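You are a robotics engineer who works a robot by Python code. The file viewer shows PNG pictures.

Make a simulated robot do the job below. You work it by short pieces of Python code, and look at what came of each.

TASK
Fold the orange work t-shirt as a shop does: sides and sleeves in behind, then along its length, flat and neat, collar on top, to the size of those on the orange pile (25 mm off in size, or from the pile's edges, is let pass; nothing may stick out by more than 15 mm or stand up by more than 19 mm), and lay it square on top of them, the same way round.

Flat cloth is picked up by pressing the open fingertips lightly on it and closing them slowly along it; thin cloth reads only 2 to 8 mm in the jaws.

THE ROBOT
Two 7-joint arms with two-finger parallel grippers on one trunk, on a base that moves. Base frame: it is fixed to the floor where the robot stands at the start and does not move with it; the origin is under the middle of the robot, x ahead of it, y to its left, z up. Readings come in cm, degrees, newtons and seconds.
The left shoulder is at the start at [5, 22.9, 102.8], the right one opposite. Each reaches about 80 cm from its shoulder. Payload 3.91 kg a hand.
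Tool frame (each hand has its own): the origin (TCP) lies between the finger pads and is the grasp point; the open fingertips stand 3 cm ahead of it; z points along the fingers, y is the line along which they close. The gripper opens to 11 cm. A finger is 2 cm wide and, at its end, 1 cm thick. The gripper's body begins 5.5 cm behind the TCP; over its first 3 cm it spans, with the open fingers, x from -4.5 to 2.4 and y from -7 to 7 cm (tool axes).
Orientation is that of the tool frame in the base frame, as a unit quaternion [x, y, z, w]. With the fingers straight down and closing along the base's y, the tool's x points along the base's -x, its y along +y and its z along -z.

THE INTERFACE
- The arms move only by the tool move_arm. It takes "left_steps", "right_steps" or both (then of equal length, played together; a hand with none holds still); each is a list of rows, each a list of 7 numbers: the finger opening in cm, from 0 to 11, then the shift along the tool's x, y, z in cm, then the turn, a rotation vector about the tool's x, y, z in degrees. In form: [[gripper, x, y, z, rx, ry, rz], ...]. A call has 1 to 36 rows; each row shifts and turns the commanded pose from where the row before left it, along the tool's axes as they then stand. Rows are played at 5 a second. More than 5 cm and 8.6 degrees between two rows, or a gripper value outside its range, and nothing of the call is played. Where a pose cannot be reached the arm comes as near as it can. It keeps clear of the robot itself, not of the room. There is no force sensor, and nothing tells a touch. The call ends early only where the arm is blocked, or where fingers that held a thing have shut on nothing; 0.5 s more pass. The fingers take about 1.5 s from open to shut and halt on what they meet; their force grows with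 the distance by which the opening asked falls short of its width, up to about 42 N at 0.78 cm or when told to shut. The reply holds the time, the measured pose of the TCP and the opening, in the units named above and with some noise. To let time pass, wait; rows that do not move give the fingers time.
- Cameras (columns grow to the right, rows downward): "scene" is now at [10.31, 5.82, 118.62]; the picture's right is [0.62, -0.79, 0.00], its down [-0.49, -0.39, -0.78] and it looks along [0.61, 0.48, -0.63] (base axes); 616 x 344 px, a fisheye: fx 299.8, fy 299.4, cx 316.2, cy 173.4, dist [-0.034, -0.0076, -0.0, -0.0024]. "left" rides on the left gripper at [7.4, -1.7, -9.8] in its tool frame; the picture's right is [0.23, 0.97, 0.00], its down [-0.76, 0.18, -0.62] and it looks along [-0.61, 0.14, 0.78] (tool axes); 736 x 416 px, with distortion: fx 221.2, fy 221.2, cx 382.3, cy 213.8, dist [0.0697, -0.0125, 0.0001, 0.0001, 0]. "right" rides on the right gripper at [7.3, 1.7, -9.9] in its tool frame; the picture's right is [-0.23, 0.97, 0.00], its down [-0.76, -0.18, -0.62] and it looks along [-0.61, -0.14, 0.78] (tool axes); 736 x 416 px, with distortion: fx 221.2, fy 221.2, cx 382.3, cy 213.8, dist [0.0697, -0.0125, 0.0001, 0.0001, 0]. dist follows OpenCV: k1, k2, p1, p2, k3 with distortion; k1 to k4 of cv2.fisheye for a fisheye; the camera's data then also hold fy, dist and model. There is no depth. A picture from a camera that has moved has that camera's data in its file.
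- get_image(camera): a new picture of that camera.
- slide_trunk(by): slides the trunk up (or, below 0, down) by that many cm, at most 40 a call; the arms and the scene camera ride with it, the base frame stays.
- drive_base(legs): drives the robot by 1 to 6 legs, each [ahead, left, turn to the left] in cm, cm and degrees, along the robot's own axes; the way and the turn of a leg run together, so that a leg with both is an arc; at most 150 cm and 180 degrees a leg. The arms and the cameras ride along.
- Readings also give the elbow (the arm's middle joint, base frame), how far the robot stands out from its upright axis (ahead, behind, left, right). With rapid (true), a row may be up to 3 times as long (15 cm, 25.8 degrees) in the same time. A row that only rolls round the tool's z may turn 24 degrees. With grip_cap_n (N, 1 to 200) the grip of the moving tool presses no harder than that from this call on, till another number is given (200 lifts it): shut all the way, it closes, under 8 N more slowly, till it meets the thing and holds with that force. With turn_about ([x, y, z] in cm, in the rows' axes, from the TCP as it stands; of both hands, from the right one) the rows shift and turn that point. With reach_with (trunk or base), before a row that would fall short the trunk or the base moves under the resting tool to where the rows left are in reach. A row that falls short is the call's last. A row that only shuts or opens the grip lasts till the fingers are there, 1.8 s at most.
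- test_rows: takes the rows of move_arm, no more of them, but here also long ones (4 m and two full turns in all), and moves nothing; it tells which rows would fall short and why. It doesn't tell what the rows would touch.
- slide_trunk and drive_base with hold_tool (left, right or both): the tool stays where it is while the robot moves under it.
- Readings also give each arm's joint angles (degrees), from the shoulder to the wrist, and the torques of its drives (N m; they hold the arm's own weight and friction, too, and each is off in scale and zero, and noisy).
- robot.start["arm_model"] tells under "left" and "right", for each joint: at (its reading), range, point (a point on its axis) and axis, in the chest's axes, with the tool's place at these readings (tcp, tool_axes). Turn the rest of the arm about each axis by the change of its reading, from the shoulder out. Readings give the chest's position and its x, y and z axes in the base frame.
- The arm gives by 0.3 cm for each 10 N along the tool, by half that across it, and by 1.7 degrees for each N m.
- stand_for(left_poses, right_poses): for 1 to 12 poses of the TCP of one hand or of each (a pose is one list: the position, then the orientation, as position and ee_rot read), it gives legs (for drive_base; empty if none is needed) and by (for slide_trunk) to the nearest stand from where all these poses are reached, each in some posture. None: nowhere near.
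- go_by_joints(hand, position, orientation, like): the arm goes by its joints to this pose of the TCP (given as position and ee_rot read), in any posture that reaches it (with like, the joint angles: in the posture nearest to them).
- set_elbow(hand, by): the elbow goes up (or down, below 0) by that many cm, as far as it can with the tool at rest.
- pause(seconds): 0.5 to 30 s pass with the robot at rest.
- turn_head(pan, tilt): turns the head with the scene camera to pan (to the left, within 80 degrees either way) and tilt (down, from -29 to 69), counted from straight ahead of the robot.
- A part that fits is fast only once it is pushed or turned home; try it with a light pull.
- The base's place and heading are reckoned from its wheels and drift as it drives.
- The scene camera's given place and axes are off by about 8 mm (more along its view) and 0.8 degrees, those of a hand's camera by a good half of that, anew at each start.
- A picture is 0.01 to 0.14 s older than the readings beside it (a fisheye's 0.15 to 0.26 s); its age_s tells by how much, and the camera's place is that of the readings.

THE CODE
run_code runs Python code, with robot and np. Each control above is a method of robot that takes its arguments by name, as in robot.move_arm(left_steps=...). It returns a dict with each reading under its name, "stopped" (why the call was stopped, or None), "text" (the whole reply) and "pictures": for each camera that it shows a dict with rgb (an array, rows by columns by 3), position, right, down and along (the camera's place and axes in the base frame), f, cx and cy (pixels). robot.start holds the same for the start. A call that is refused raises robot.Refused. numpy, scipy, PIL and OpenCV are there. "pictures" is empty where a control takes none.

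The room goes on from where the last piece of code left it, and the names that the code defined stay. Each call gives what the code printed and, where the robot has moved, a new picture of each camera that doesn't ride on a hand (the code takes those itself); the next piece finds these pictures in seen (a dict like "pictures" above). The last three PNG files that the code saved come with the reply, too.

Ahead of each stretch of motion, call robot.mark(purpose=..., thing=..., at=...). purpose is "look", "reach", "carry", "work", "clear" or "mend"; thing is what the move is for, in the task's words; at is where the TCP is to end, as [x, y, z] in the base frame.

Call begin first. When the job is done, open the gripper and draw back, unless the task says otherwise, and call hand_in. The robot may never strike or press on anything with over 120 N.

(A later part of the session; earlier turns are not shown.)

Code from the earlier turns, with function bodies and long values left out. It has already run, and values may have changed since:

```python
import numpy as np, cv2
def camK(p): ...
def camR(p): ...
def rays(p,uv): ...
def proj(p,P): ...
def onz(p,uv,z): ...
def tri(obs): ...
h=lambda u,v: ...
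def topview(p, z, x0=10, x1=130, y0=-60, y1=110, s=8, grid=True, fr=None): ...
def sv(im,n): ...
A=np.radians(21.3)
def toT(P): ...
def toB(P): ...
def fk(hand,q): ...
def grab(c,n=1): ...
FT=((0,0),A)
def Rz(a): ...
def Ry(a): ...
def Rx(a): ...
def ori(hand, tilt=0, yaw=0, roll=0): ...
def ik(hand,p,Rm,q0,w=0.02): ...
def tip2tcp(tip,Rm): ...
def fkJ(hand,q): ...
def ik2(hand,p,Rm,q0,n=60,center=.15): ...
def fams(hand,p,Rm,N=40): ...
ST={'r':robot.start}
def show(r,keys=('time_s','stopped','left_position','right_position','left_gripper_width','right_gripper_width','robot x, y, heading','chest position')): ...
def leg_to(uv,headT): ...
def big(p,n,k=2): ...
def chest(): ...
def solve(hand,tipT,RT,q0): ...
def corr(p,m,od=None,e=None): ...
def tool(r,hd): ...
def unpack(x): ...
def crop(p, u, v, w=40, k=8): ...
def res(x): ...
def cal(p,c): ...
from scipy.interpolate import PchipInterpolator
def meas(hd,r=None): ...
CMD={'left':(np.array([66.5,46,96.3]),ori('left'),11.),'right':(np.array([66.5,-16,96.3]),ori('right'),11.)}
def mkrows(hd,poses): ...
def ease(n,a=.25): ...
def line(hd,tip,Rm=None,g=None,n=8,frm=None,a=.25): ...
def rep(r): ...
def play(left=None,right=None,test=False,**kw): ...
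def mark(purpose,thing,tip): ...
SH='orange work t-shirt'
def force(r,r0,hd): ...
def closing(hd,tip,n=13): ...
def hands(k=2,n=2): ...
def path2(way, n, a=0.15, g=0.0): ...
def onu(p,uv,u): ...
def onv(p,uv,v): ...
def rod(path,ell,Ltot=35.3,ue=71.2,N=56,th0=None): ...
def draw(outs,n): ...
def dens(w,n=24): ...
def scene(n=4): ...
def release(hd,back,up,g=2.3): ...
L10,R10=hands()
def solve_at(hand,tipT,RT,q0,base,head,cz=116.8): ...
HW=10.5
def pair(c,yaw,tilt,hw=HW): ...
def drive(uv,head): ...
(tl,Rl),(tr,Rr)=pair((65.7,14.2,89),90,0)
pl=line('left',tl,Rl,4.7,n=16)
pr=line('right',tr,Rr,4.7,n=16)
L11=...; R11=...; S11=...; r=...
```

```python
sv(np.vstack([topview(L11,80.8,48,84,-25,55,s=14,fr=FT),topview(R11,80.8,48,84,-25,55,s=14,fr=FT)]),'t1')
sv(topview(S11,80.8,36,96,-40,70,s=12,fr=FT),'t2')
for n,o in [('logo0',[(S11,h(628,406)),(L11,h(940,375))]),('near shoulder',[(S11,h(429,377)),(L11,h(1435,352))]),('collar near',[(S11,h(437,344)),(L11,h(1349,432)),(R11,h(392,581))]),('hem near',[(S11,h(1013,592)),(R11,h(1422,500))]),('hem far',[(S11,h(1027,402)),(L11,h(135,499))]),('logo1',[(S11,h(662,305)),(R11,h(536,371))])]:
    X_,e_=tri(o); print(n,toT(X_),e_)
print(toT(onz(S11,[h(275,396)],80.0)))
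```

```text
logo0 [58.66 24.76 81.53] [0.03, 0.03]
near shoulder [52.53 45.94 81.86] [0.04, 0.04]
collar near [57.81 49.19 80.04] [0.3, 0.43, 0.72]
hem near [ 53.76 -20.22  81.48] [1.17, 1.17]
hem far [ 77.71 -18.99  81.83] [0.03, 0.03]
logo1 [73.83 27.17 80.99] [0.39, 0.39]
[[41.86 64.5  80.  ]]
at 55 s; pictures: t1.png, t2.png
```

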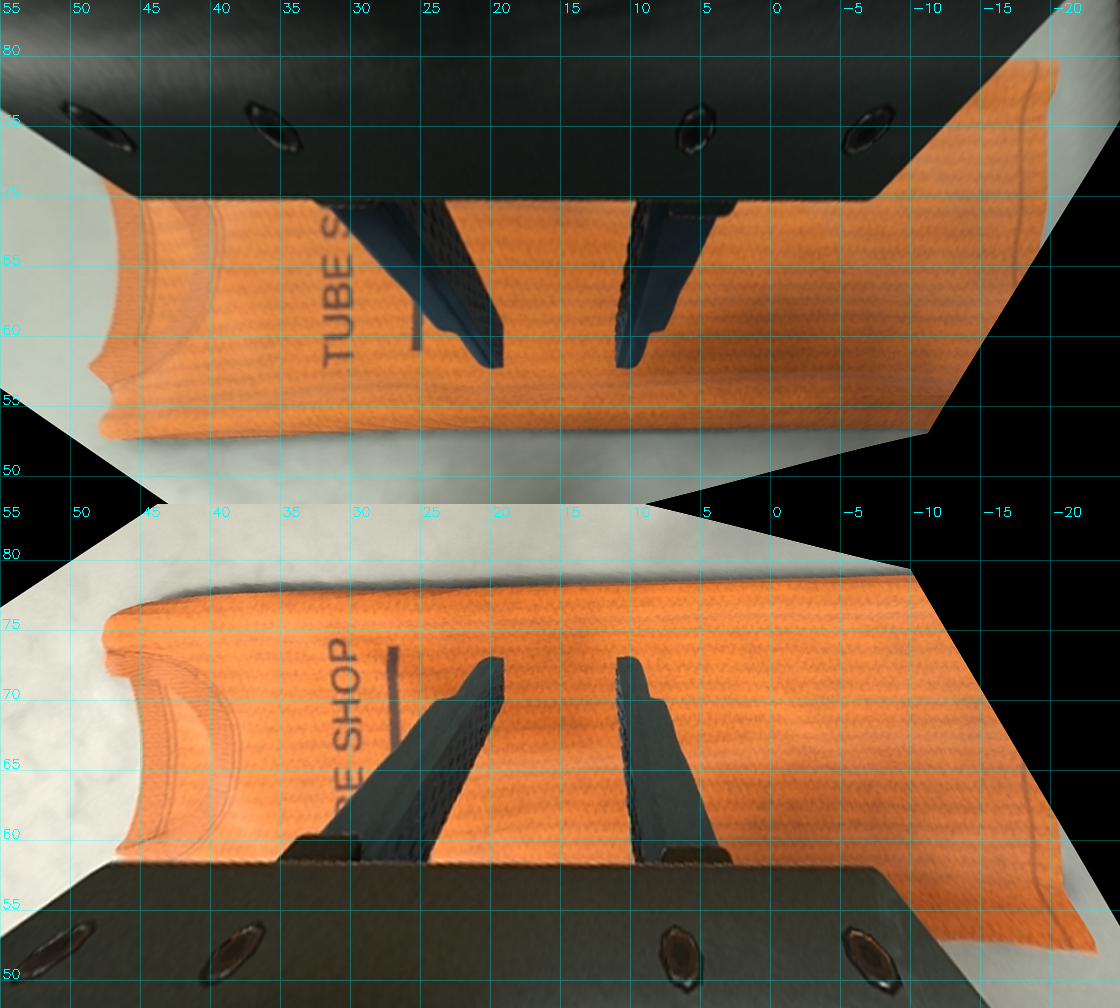

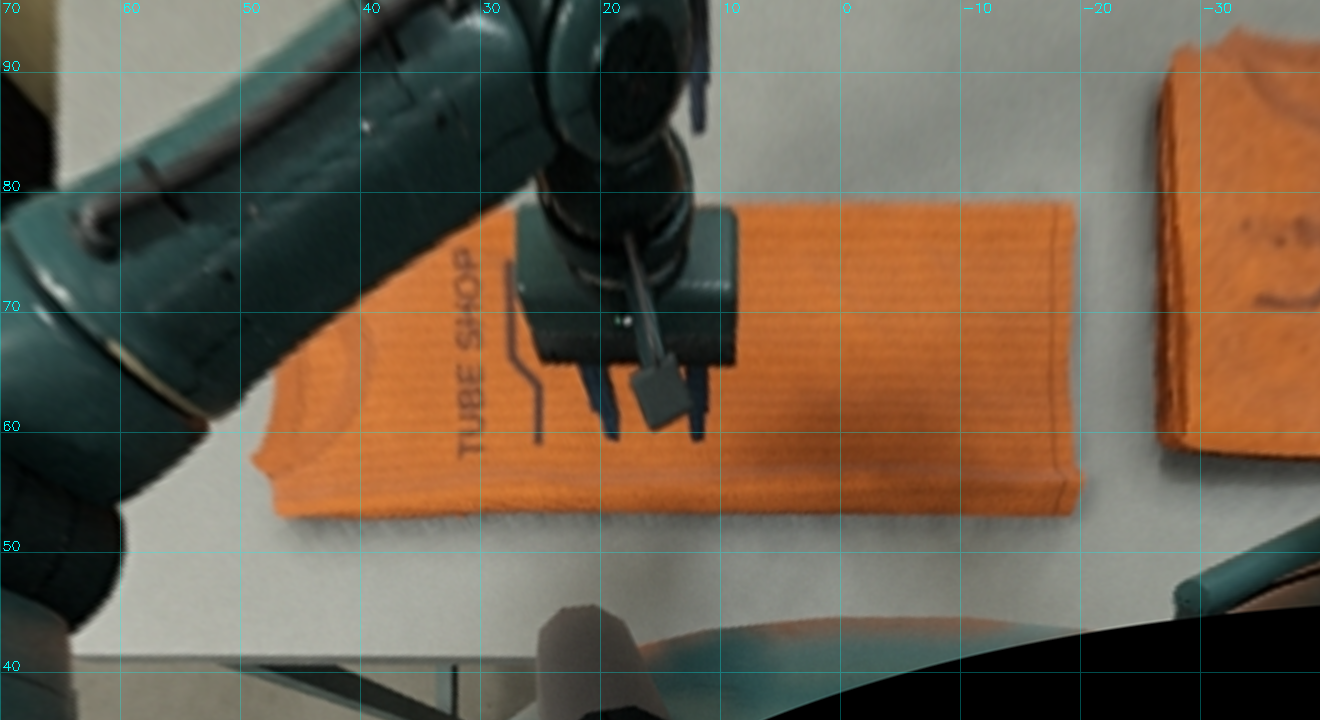

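```python
GL2=np.array([55.4,14.05]); GR2=np.array([76.3,14.3]); r0=ST['r']
YW=90.6
mark('reach',SH,[*GL2,80.5])
r=play(line('left',[*GL2,80.6],ori('left',0,YW),n=8,a=.35),line('right',[*GR2,80.3],ori('right',0,YW),n=8,a=.35))
print([force(r,r0,hd) for hd in ['left','right']])
L12,R12=hands()
```

```text
t 57.4 stopped None chest z 117.11
  left tip [55.33 13.92 80.78] err [-0.07 -0.13  0.18] rot [-0.1 -0.1 -0.2] g 4.67 q [66, -1, -89, 80, 67, -88, 57] tq [11.6, -2.02, 4.2, 1.44, 0.19, -0.07, 0.03]
  right tip [76.24 14.37 80.28] err [-0.06  0.07 -0.02] rot [-0.1  0.1  0.4] g 4.69 q [77, 22, -95, 56, 86, -75, -121] tq [13.4, 1.09, 3.56, 0.05, -0.1, -0.09, 0.1]
[array([-2.3 ,  0.13, -4.79]), array([-1.33, -0.48, -2.3 ])]
at 57 s; pictures: scene, l.png, r.png
```

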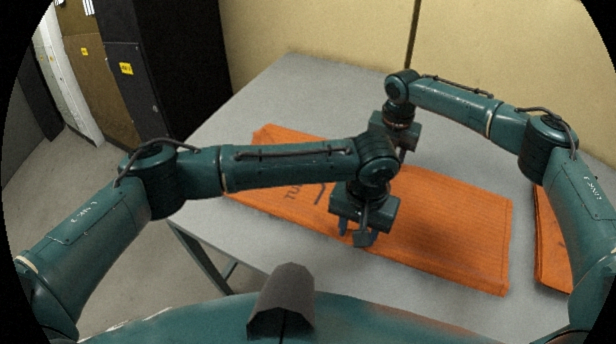

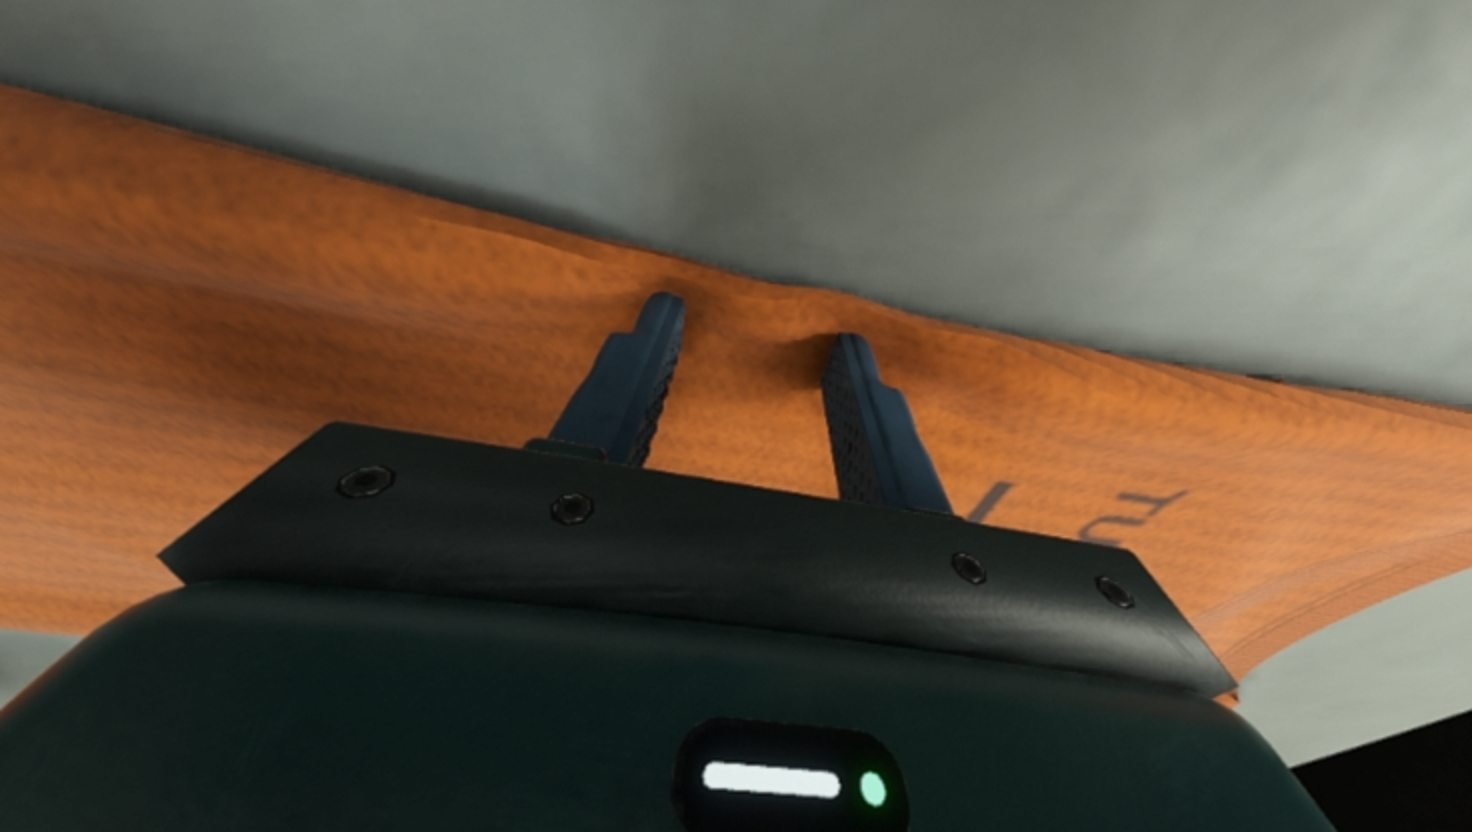

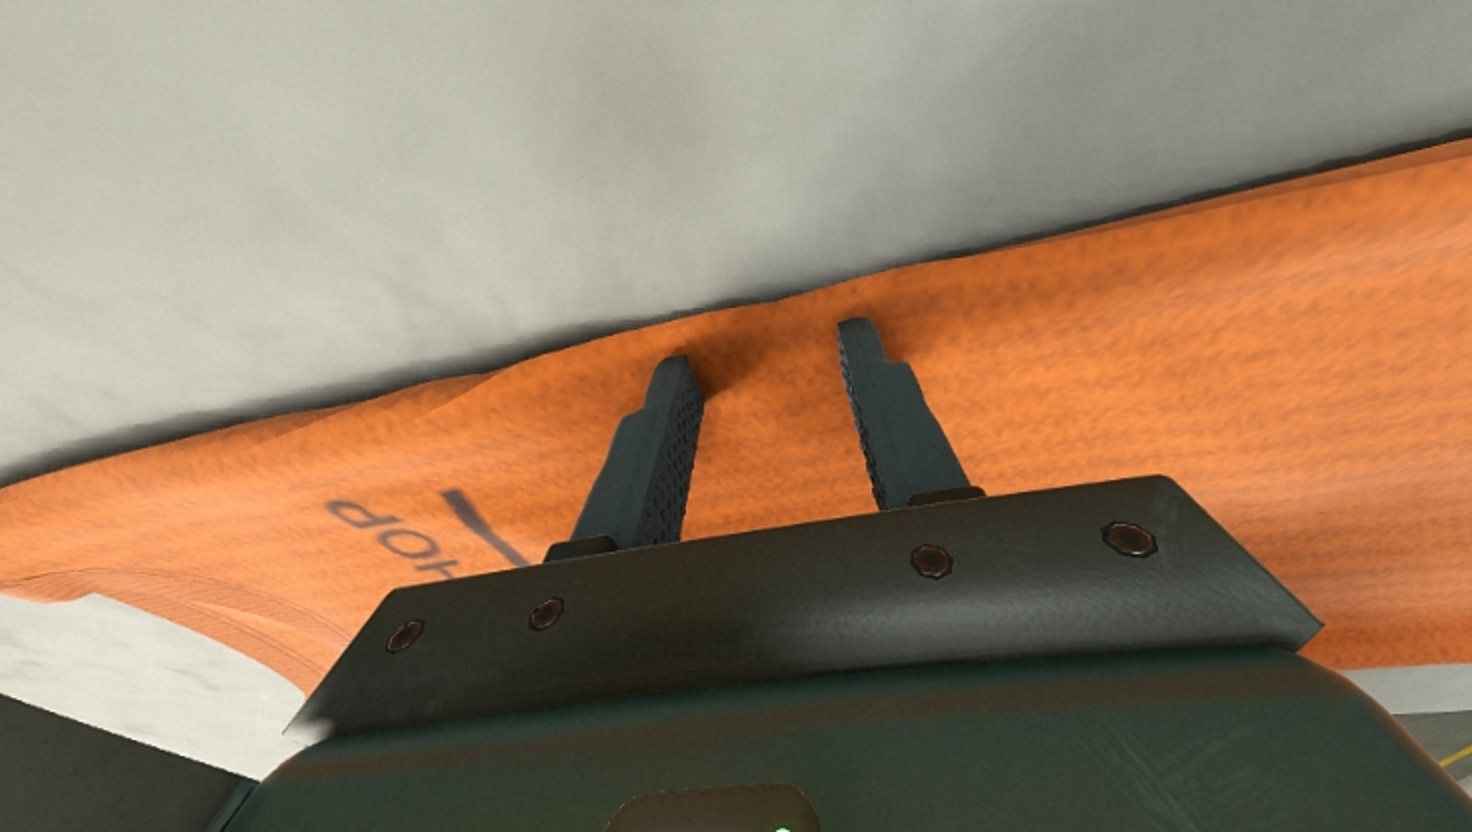

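```python
r=play(closing('left',[*GL2,80.52],n=10),closing('right',[*GR2,79.92],n=10))
print([force(r,r0,hd) for hd in ['left','right']])
L13,R13=hands()
sv(np.hstack([crop(L13,760,320,85),crop(R13,765,340,85)]),'f')
```

```text
t 66.6 stopped None chest z 117.12
  left tip [55.27 13.96 80.71] err [-0.13 -0.09  0.19] rot [-0.1  0.1 -0.3] g 0.57 q [66, -1, -89, 80, 67, -88, 57] tq [11.68, -2.53, 4.11, 1.33, 0.18, -0.06, 0.0]
  right tip [76.19 14.43 80.22] err [-0.11  0.13  0.3 ] rot [-0.  -0.1  0.5] g 0.51 q [77, 22, -95, 56, 85, -75, -121] tq [10.54, 1.76, 1.68, -0.69, -0.26, -0.4, 0.15]
[array([-2.11, -0.83, -5.12]), array([-1.29, -1.83, -7.88])]
at 67 s; pictures: scene, l.png, r.png, f.png
```

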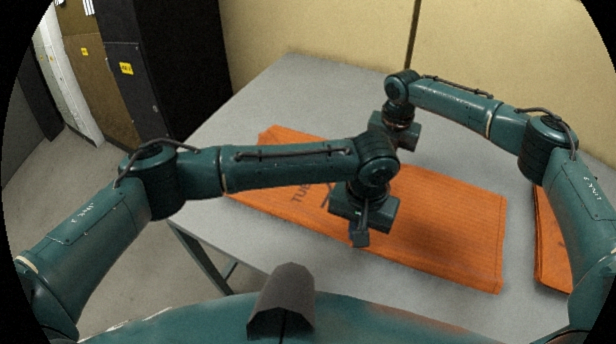

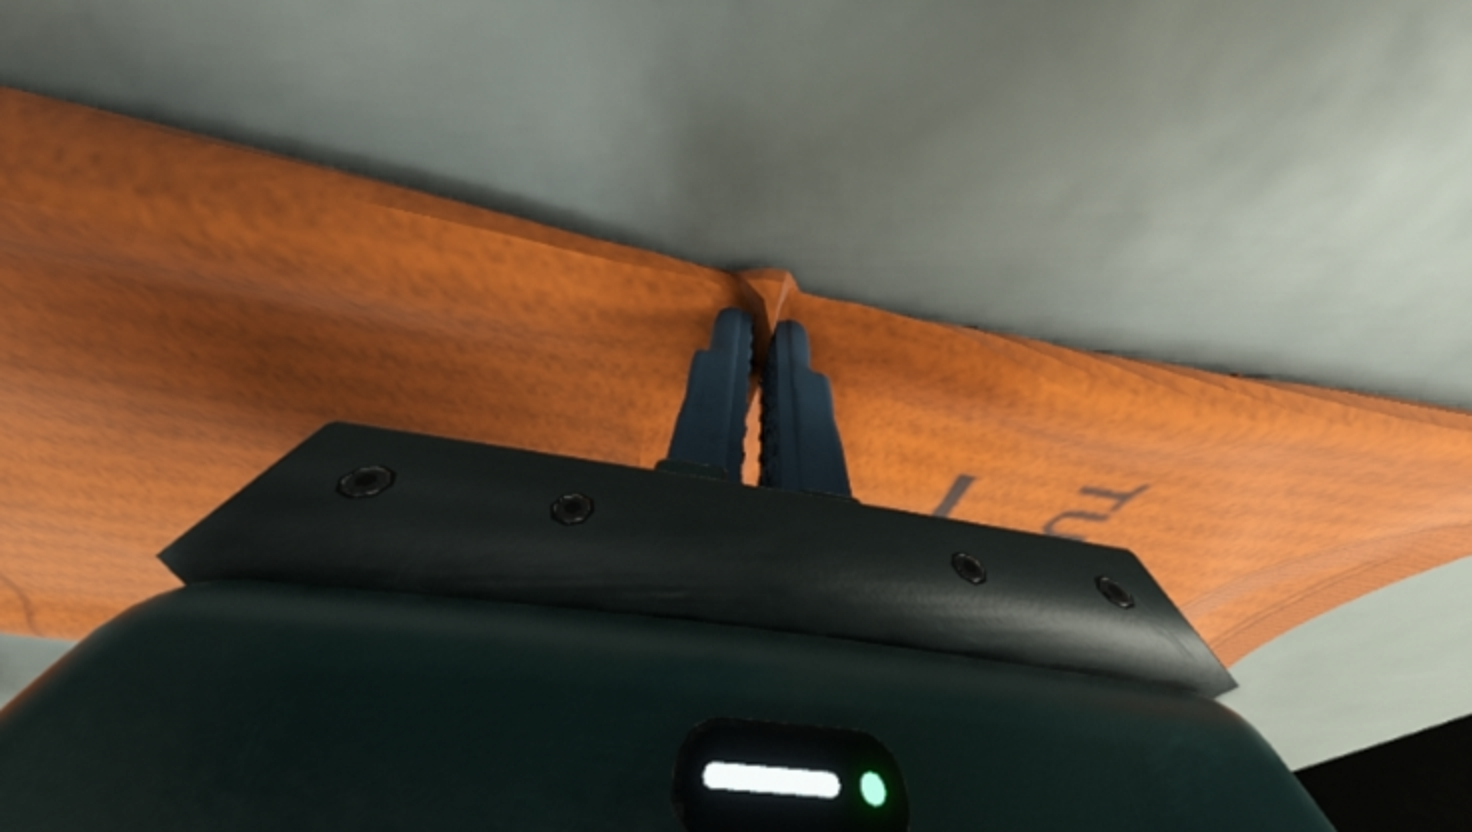

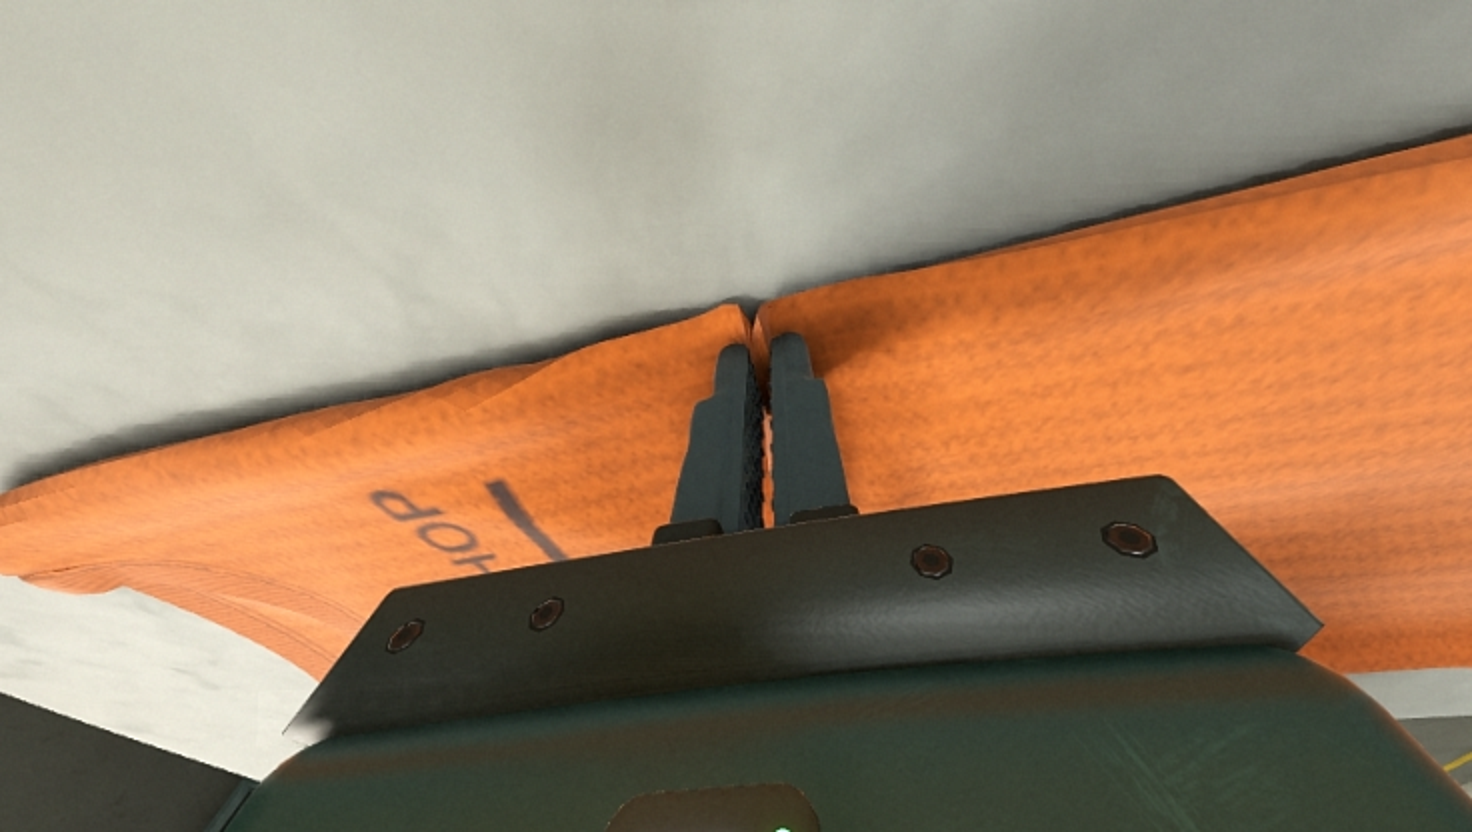

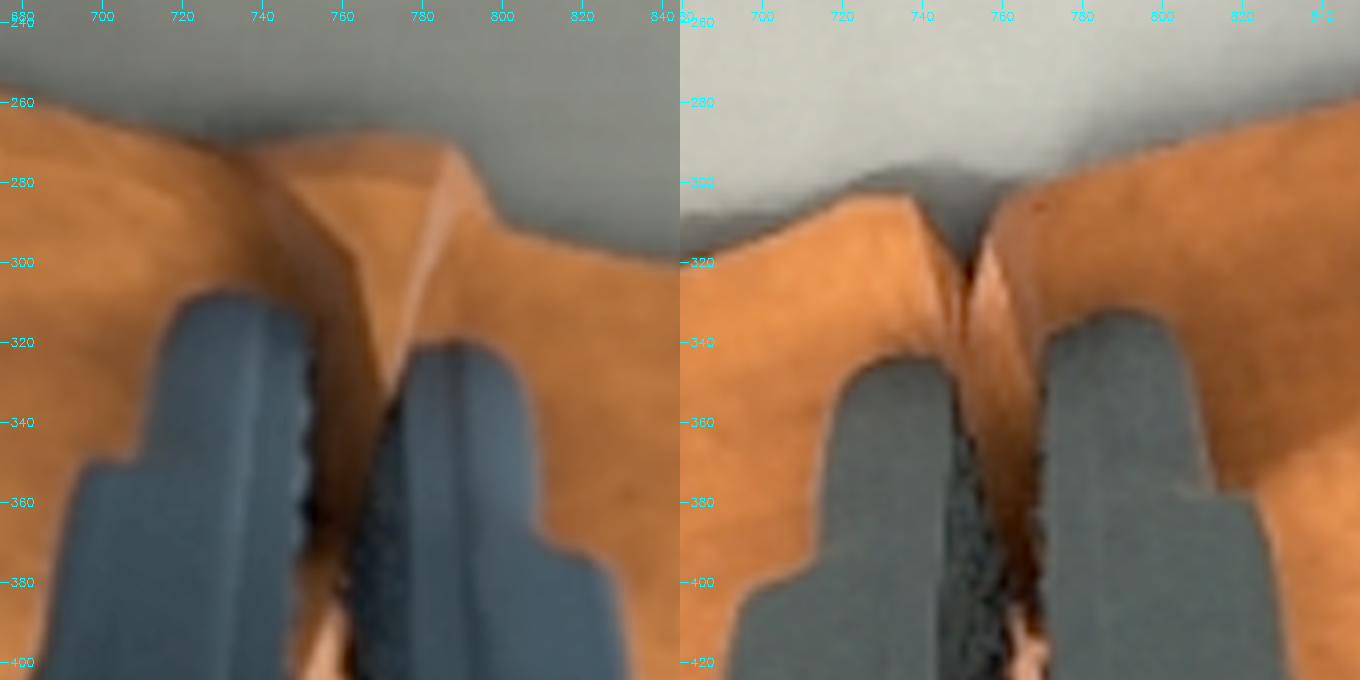

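```python
def path3(way,n,a=.15,g=0.):
    # way rows: u,v,z (mean tip), yaw, tilt, half width, dz (left minus right)
    way=np.array(way,float); d=np.r_[0,np.cumsum(np.linalg.norm(np.diff(np.c_[way[:,:3],way[:,3]*.3,way[:,4]*.15],axis=0),axis=1))]
    W=PchipInterpolator(d/d[-1],way)(np.minimum(ease(n,a),1)); pl=[];pr=[]
    for w in W:
        (tl,Rl),(tr,Rr)=pair(w[:3],w[3],w[4],w[5]); pl.append((tl+[0,0,w[6]/2],Rl,g)); pr.append((tr-[0,0,w[6]/2],Rr,g))
    return pl,pr
way=[[65.85,14.18,80.22,90.6,0,10.45,.6],[65.85,14.4,84,90.6,0,10.55,.5],[65.85,16,96,90.6,0,10.6,.5]]
pl,pr=path3(way,11,a=.25)
mark('work',SH,pl[-1][0]); r=play(pl,pr)
L14,R14=hands(); S14=scene(); big(S14,'s')
```

```text
t 69.3 stopped None chest z 117.04
  left tip [55.15 15.86 96.17] err [-0.1  -0.03 -0.08] rot [-0.1  0.4 -0.2] g 0.53 q [82, 2, -79, 89, 82, -100, 60] tq [15.0, -1.98, 6.49, 0.22, 0.21, -0.13, 0.02]
  right tip [76.47 16.14 95.55] err [ 0.02  0.03 -0.2 ] rot [-0.4 -0.1  0.4] g 0.51 q [91, 22, -91, 60, 91, -90, -118] tq [16.24, 0.56, 4.87, -0.48, -0.18, -0.11, 0.13]
at 70 s; pictures: scene, l.png, r.png, s.png
```

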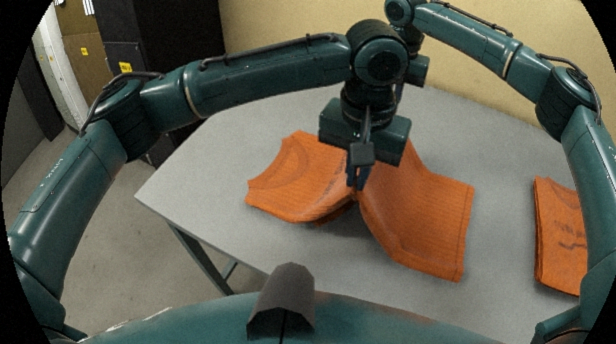

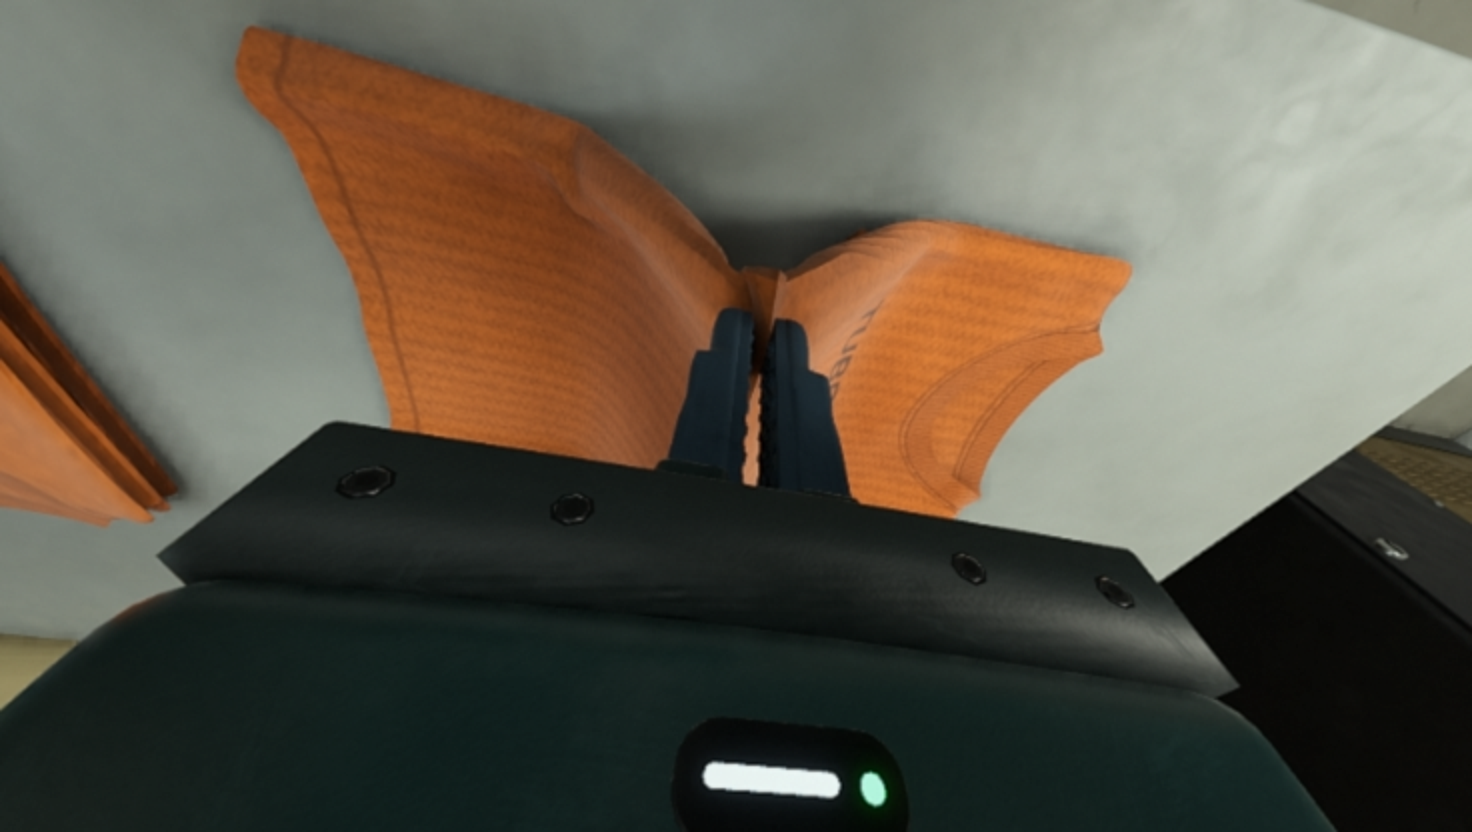

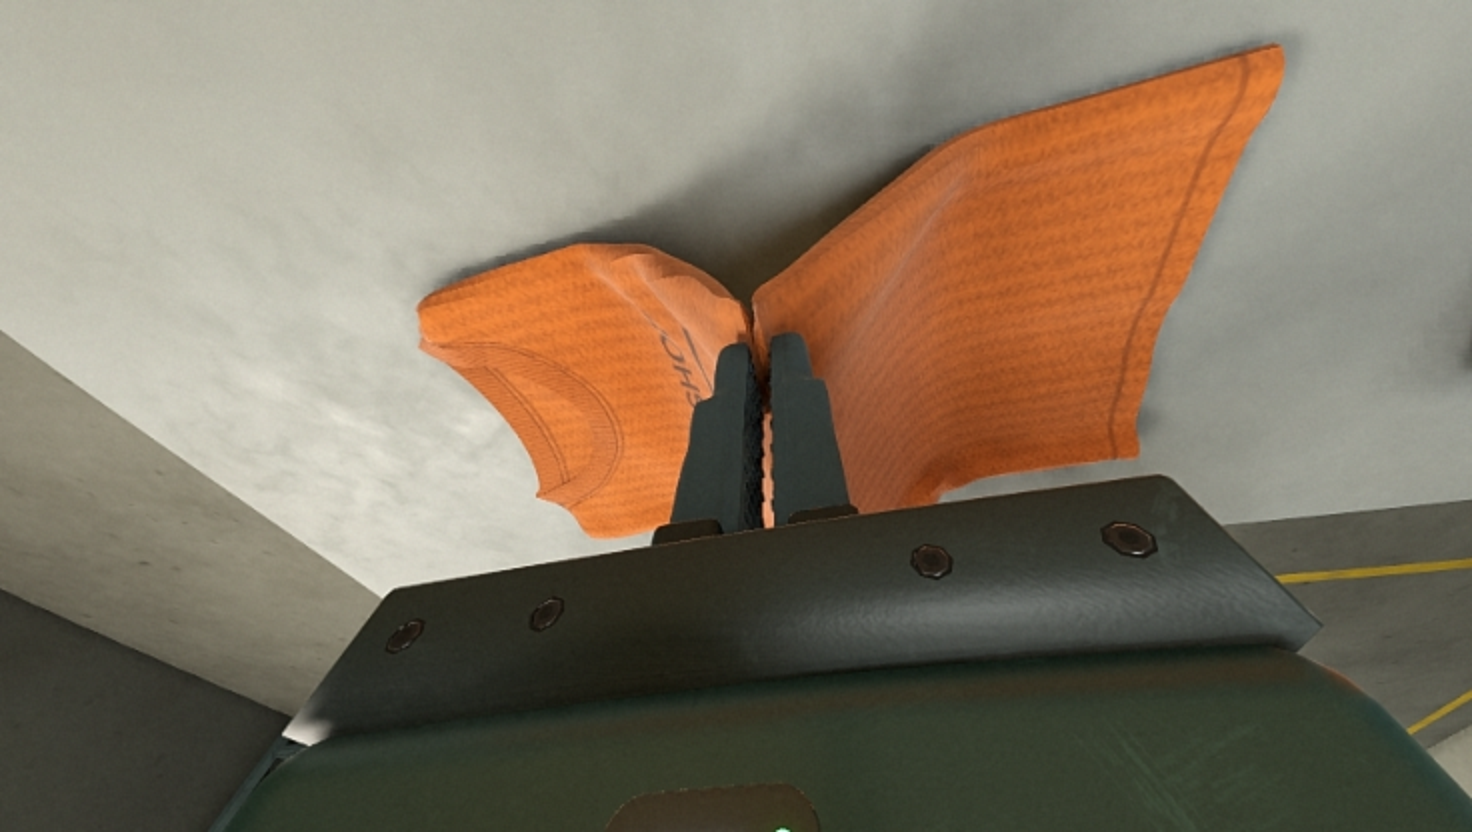

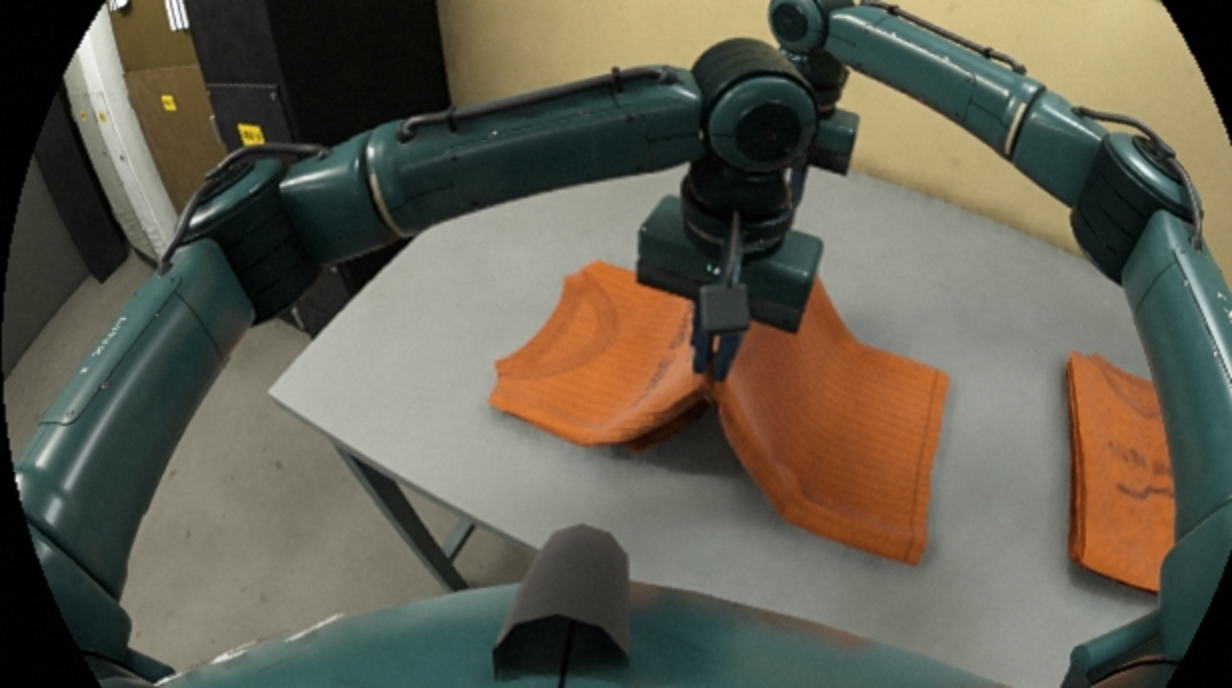

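```python
way=[[65.85,16,96,90.6,0,10.6,.5],[65.5,19.5,105,90.6,4,10.6,.5],[64.8,21.5,112,90,8,10.6,.5],[64,22,117,87,10,10.6,.5]]
pl,pr=path3(way,15,a=.25)
r=play(pl,pr,test=True)
if 'every row' in r['text']:
    mark('work',SH,pl[-1][0]); r=play(pl,pr)
    L15,R15=hands(); S15=scene(); big(S15,'s')
```

```text
every row is in reach
t 74.1 stopped None chest z 117.17
  left tip [ 53.43  22.5  117.2 ] err [ 0.01 -0.05 -0.05] rot [ 0.3  0.2 -0.2] g 0.53 q [124, 6, -93, 81, 117, -104, 46] tq [13.44, 2.11, 5.18, -3.55, -0.03, -0.19, -0.01]
  right tip [ 74.51  21.63 116.59] err [-0.08  0.18 -0.16] rot [-0.3 -0.1  0.1] g 0.51 q [109, 13, -83, 44, 100, -102, -116] tq [15.92, 0.43, 3.93, -1.0, -0.1, 0.15, 0.14]
at 74 s; pictures: scene, l.png, r.png, s.png
```

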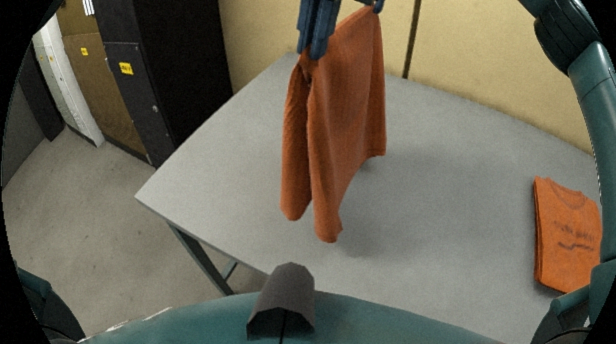

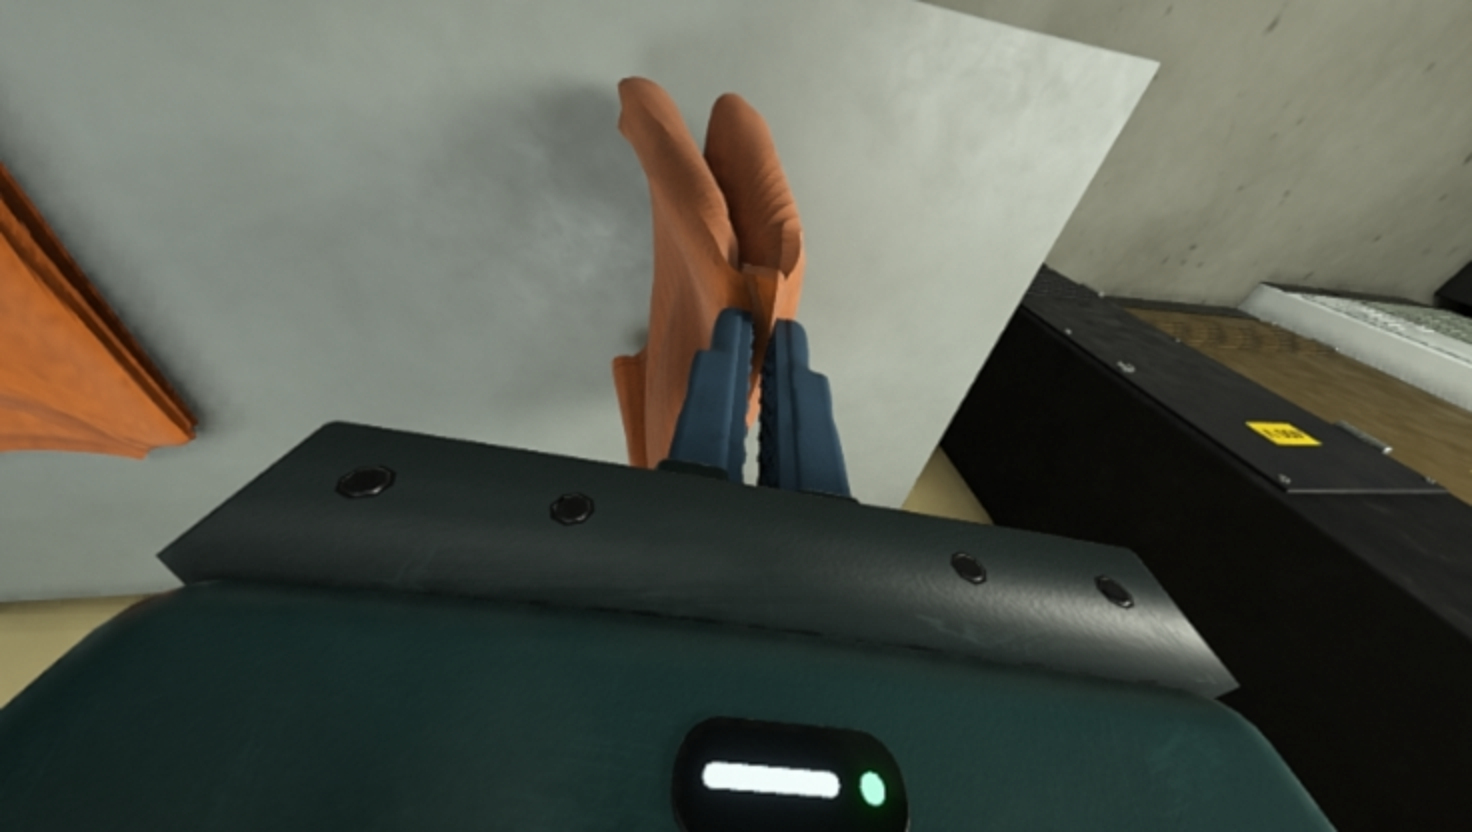

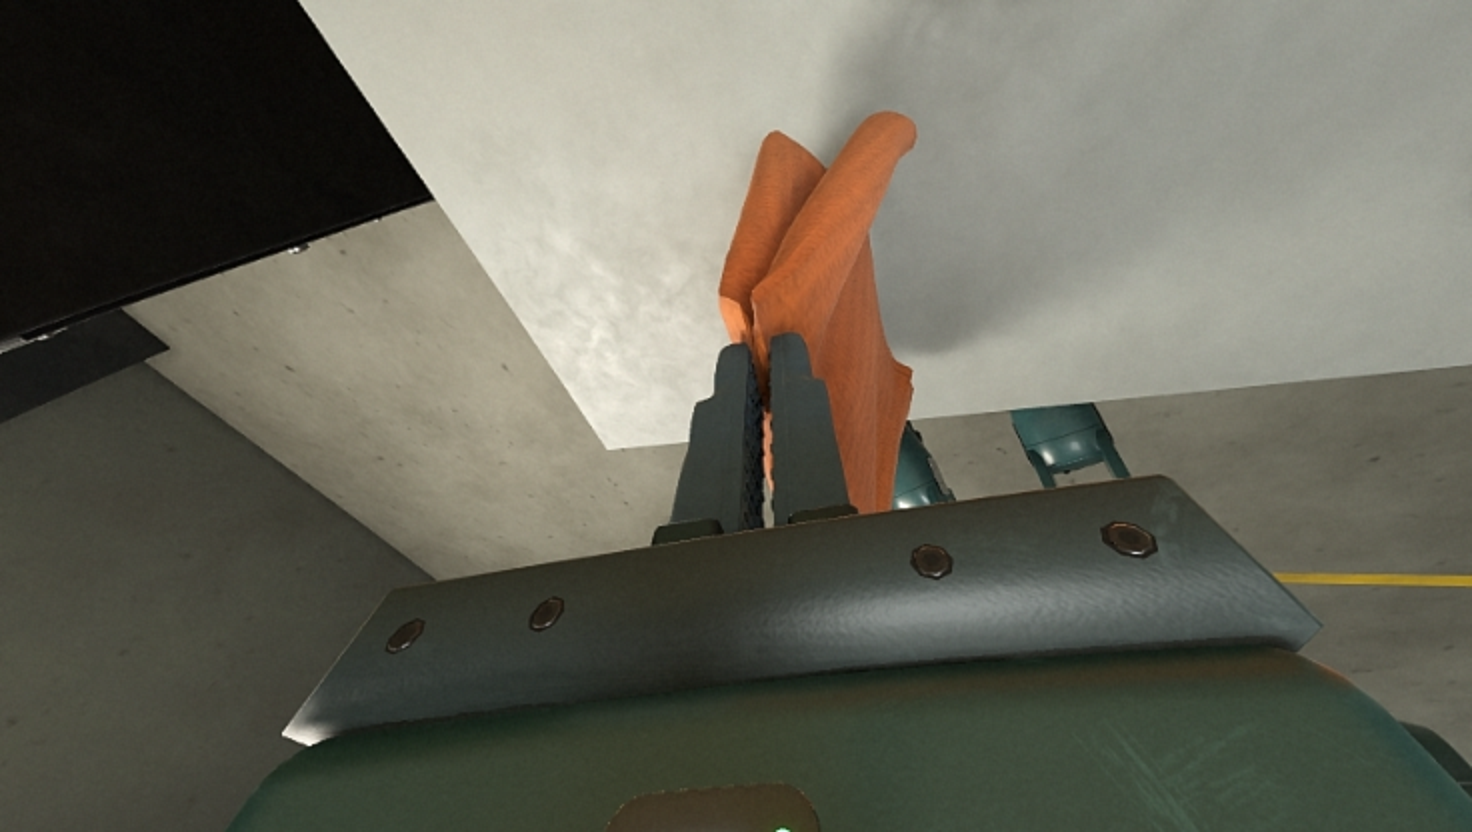

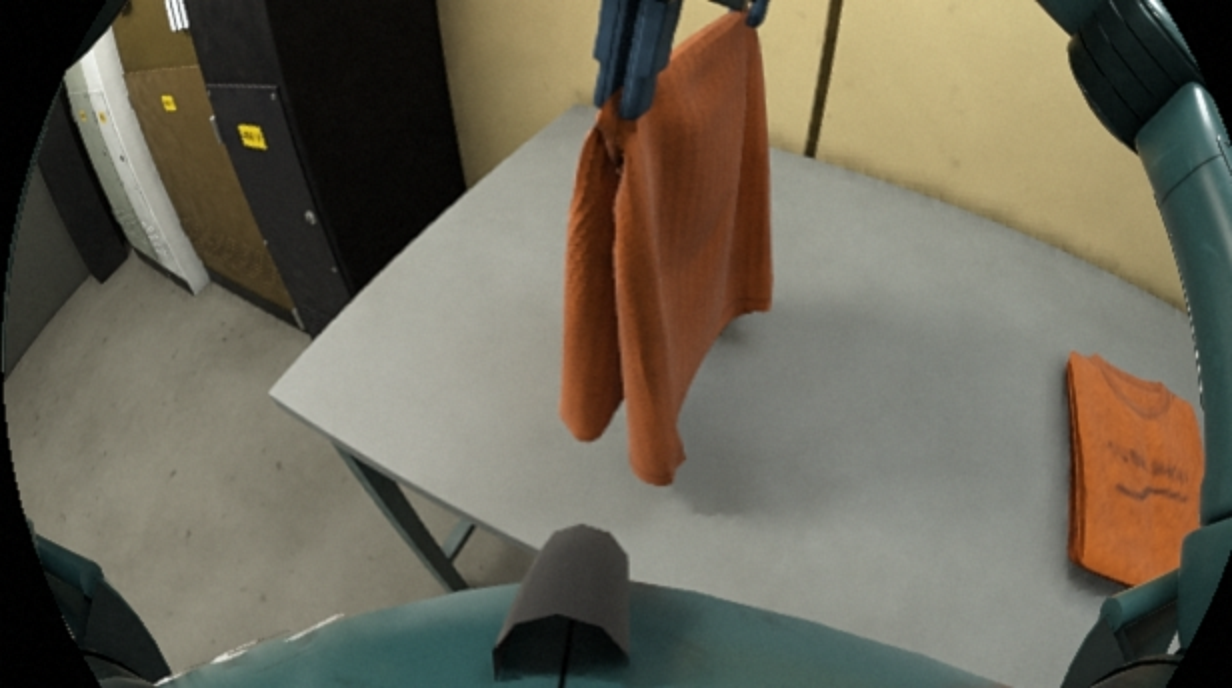

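```python
mark('carry',SH,[68,-40.3,121])
r=robot.slide_trunk(by=4); ST['r']=r
for hd in CMD: t,Rm,g=CMD[hd]; CMD[hd]=(t+[0,0,4],Rm,g)
rep(r)
r=drive((17,-40.3),0)
L16,R16=hands(); S16=scene(6); big(S16,'s')
```

```text
t 75.4 stopped None chest z 121.07
  left tip [ 53.41  22.55 121.11] err [-0.01 -0.01 -0.14] rot [ 0.2  0.3 -0. ] g 0.53 q [124, 6, -93, 81, 117, -104, 46] tq [13.94, 1.55, 5.4, -4.08, 0.03, -0.26, -0.04]
  right tip [ 74.58  21.6  120.52] err [-0.    0.16 -0.23] rot [-0.1 -0.1  0.1] g 0.51 q [109, 12, -83, 44, 100, -102, -117] tq [16.24, 0.08, 3.93, -1.15, 0.04, 0.04, 0.06]
leg [ -9.  -45.6 -25.2]
base [ 16.74 -39.65 121.07] 0.1999999999999993
t 80.2 stopped None chest z 121.08
  left tip [ 57.99 -40.1  121.18] err [-0.06 -0.   -0.07] rot [ 0.3  0.  -0. ] g 0.53 q [124, 6, -93, 81, 117, -104, 46] tq [13.31, 2.29, 5.25, -3.8, 0.02, -0.17, -0.02]
  right tip [ 76.79 -49.92 120.55] err [ 0.04  0.18 -0.2 ] rot [-0.3  0.   0.2] g 0.51 q [109, 12, -83, 44, 100, -102, -117] tq [15.86, 0.51, 3.77, -1.18, -0.04, 0.09, 0.14]
at 81 s; pictures: scene, l.png, r.png, s.png
```

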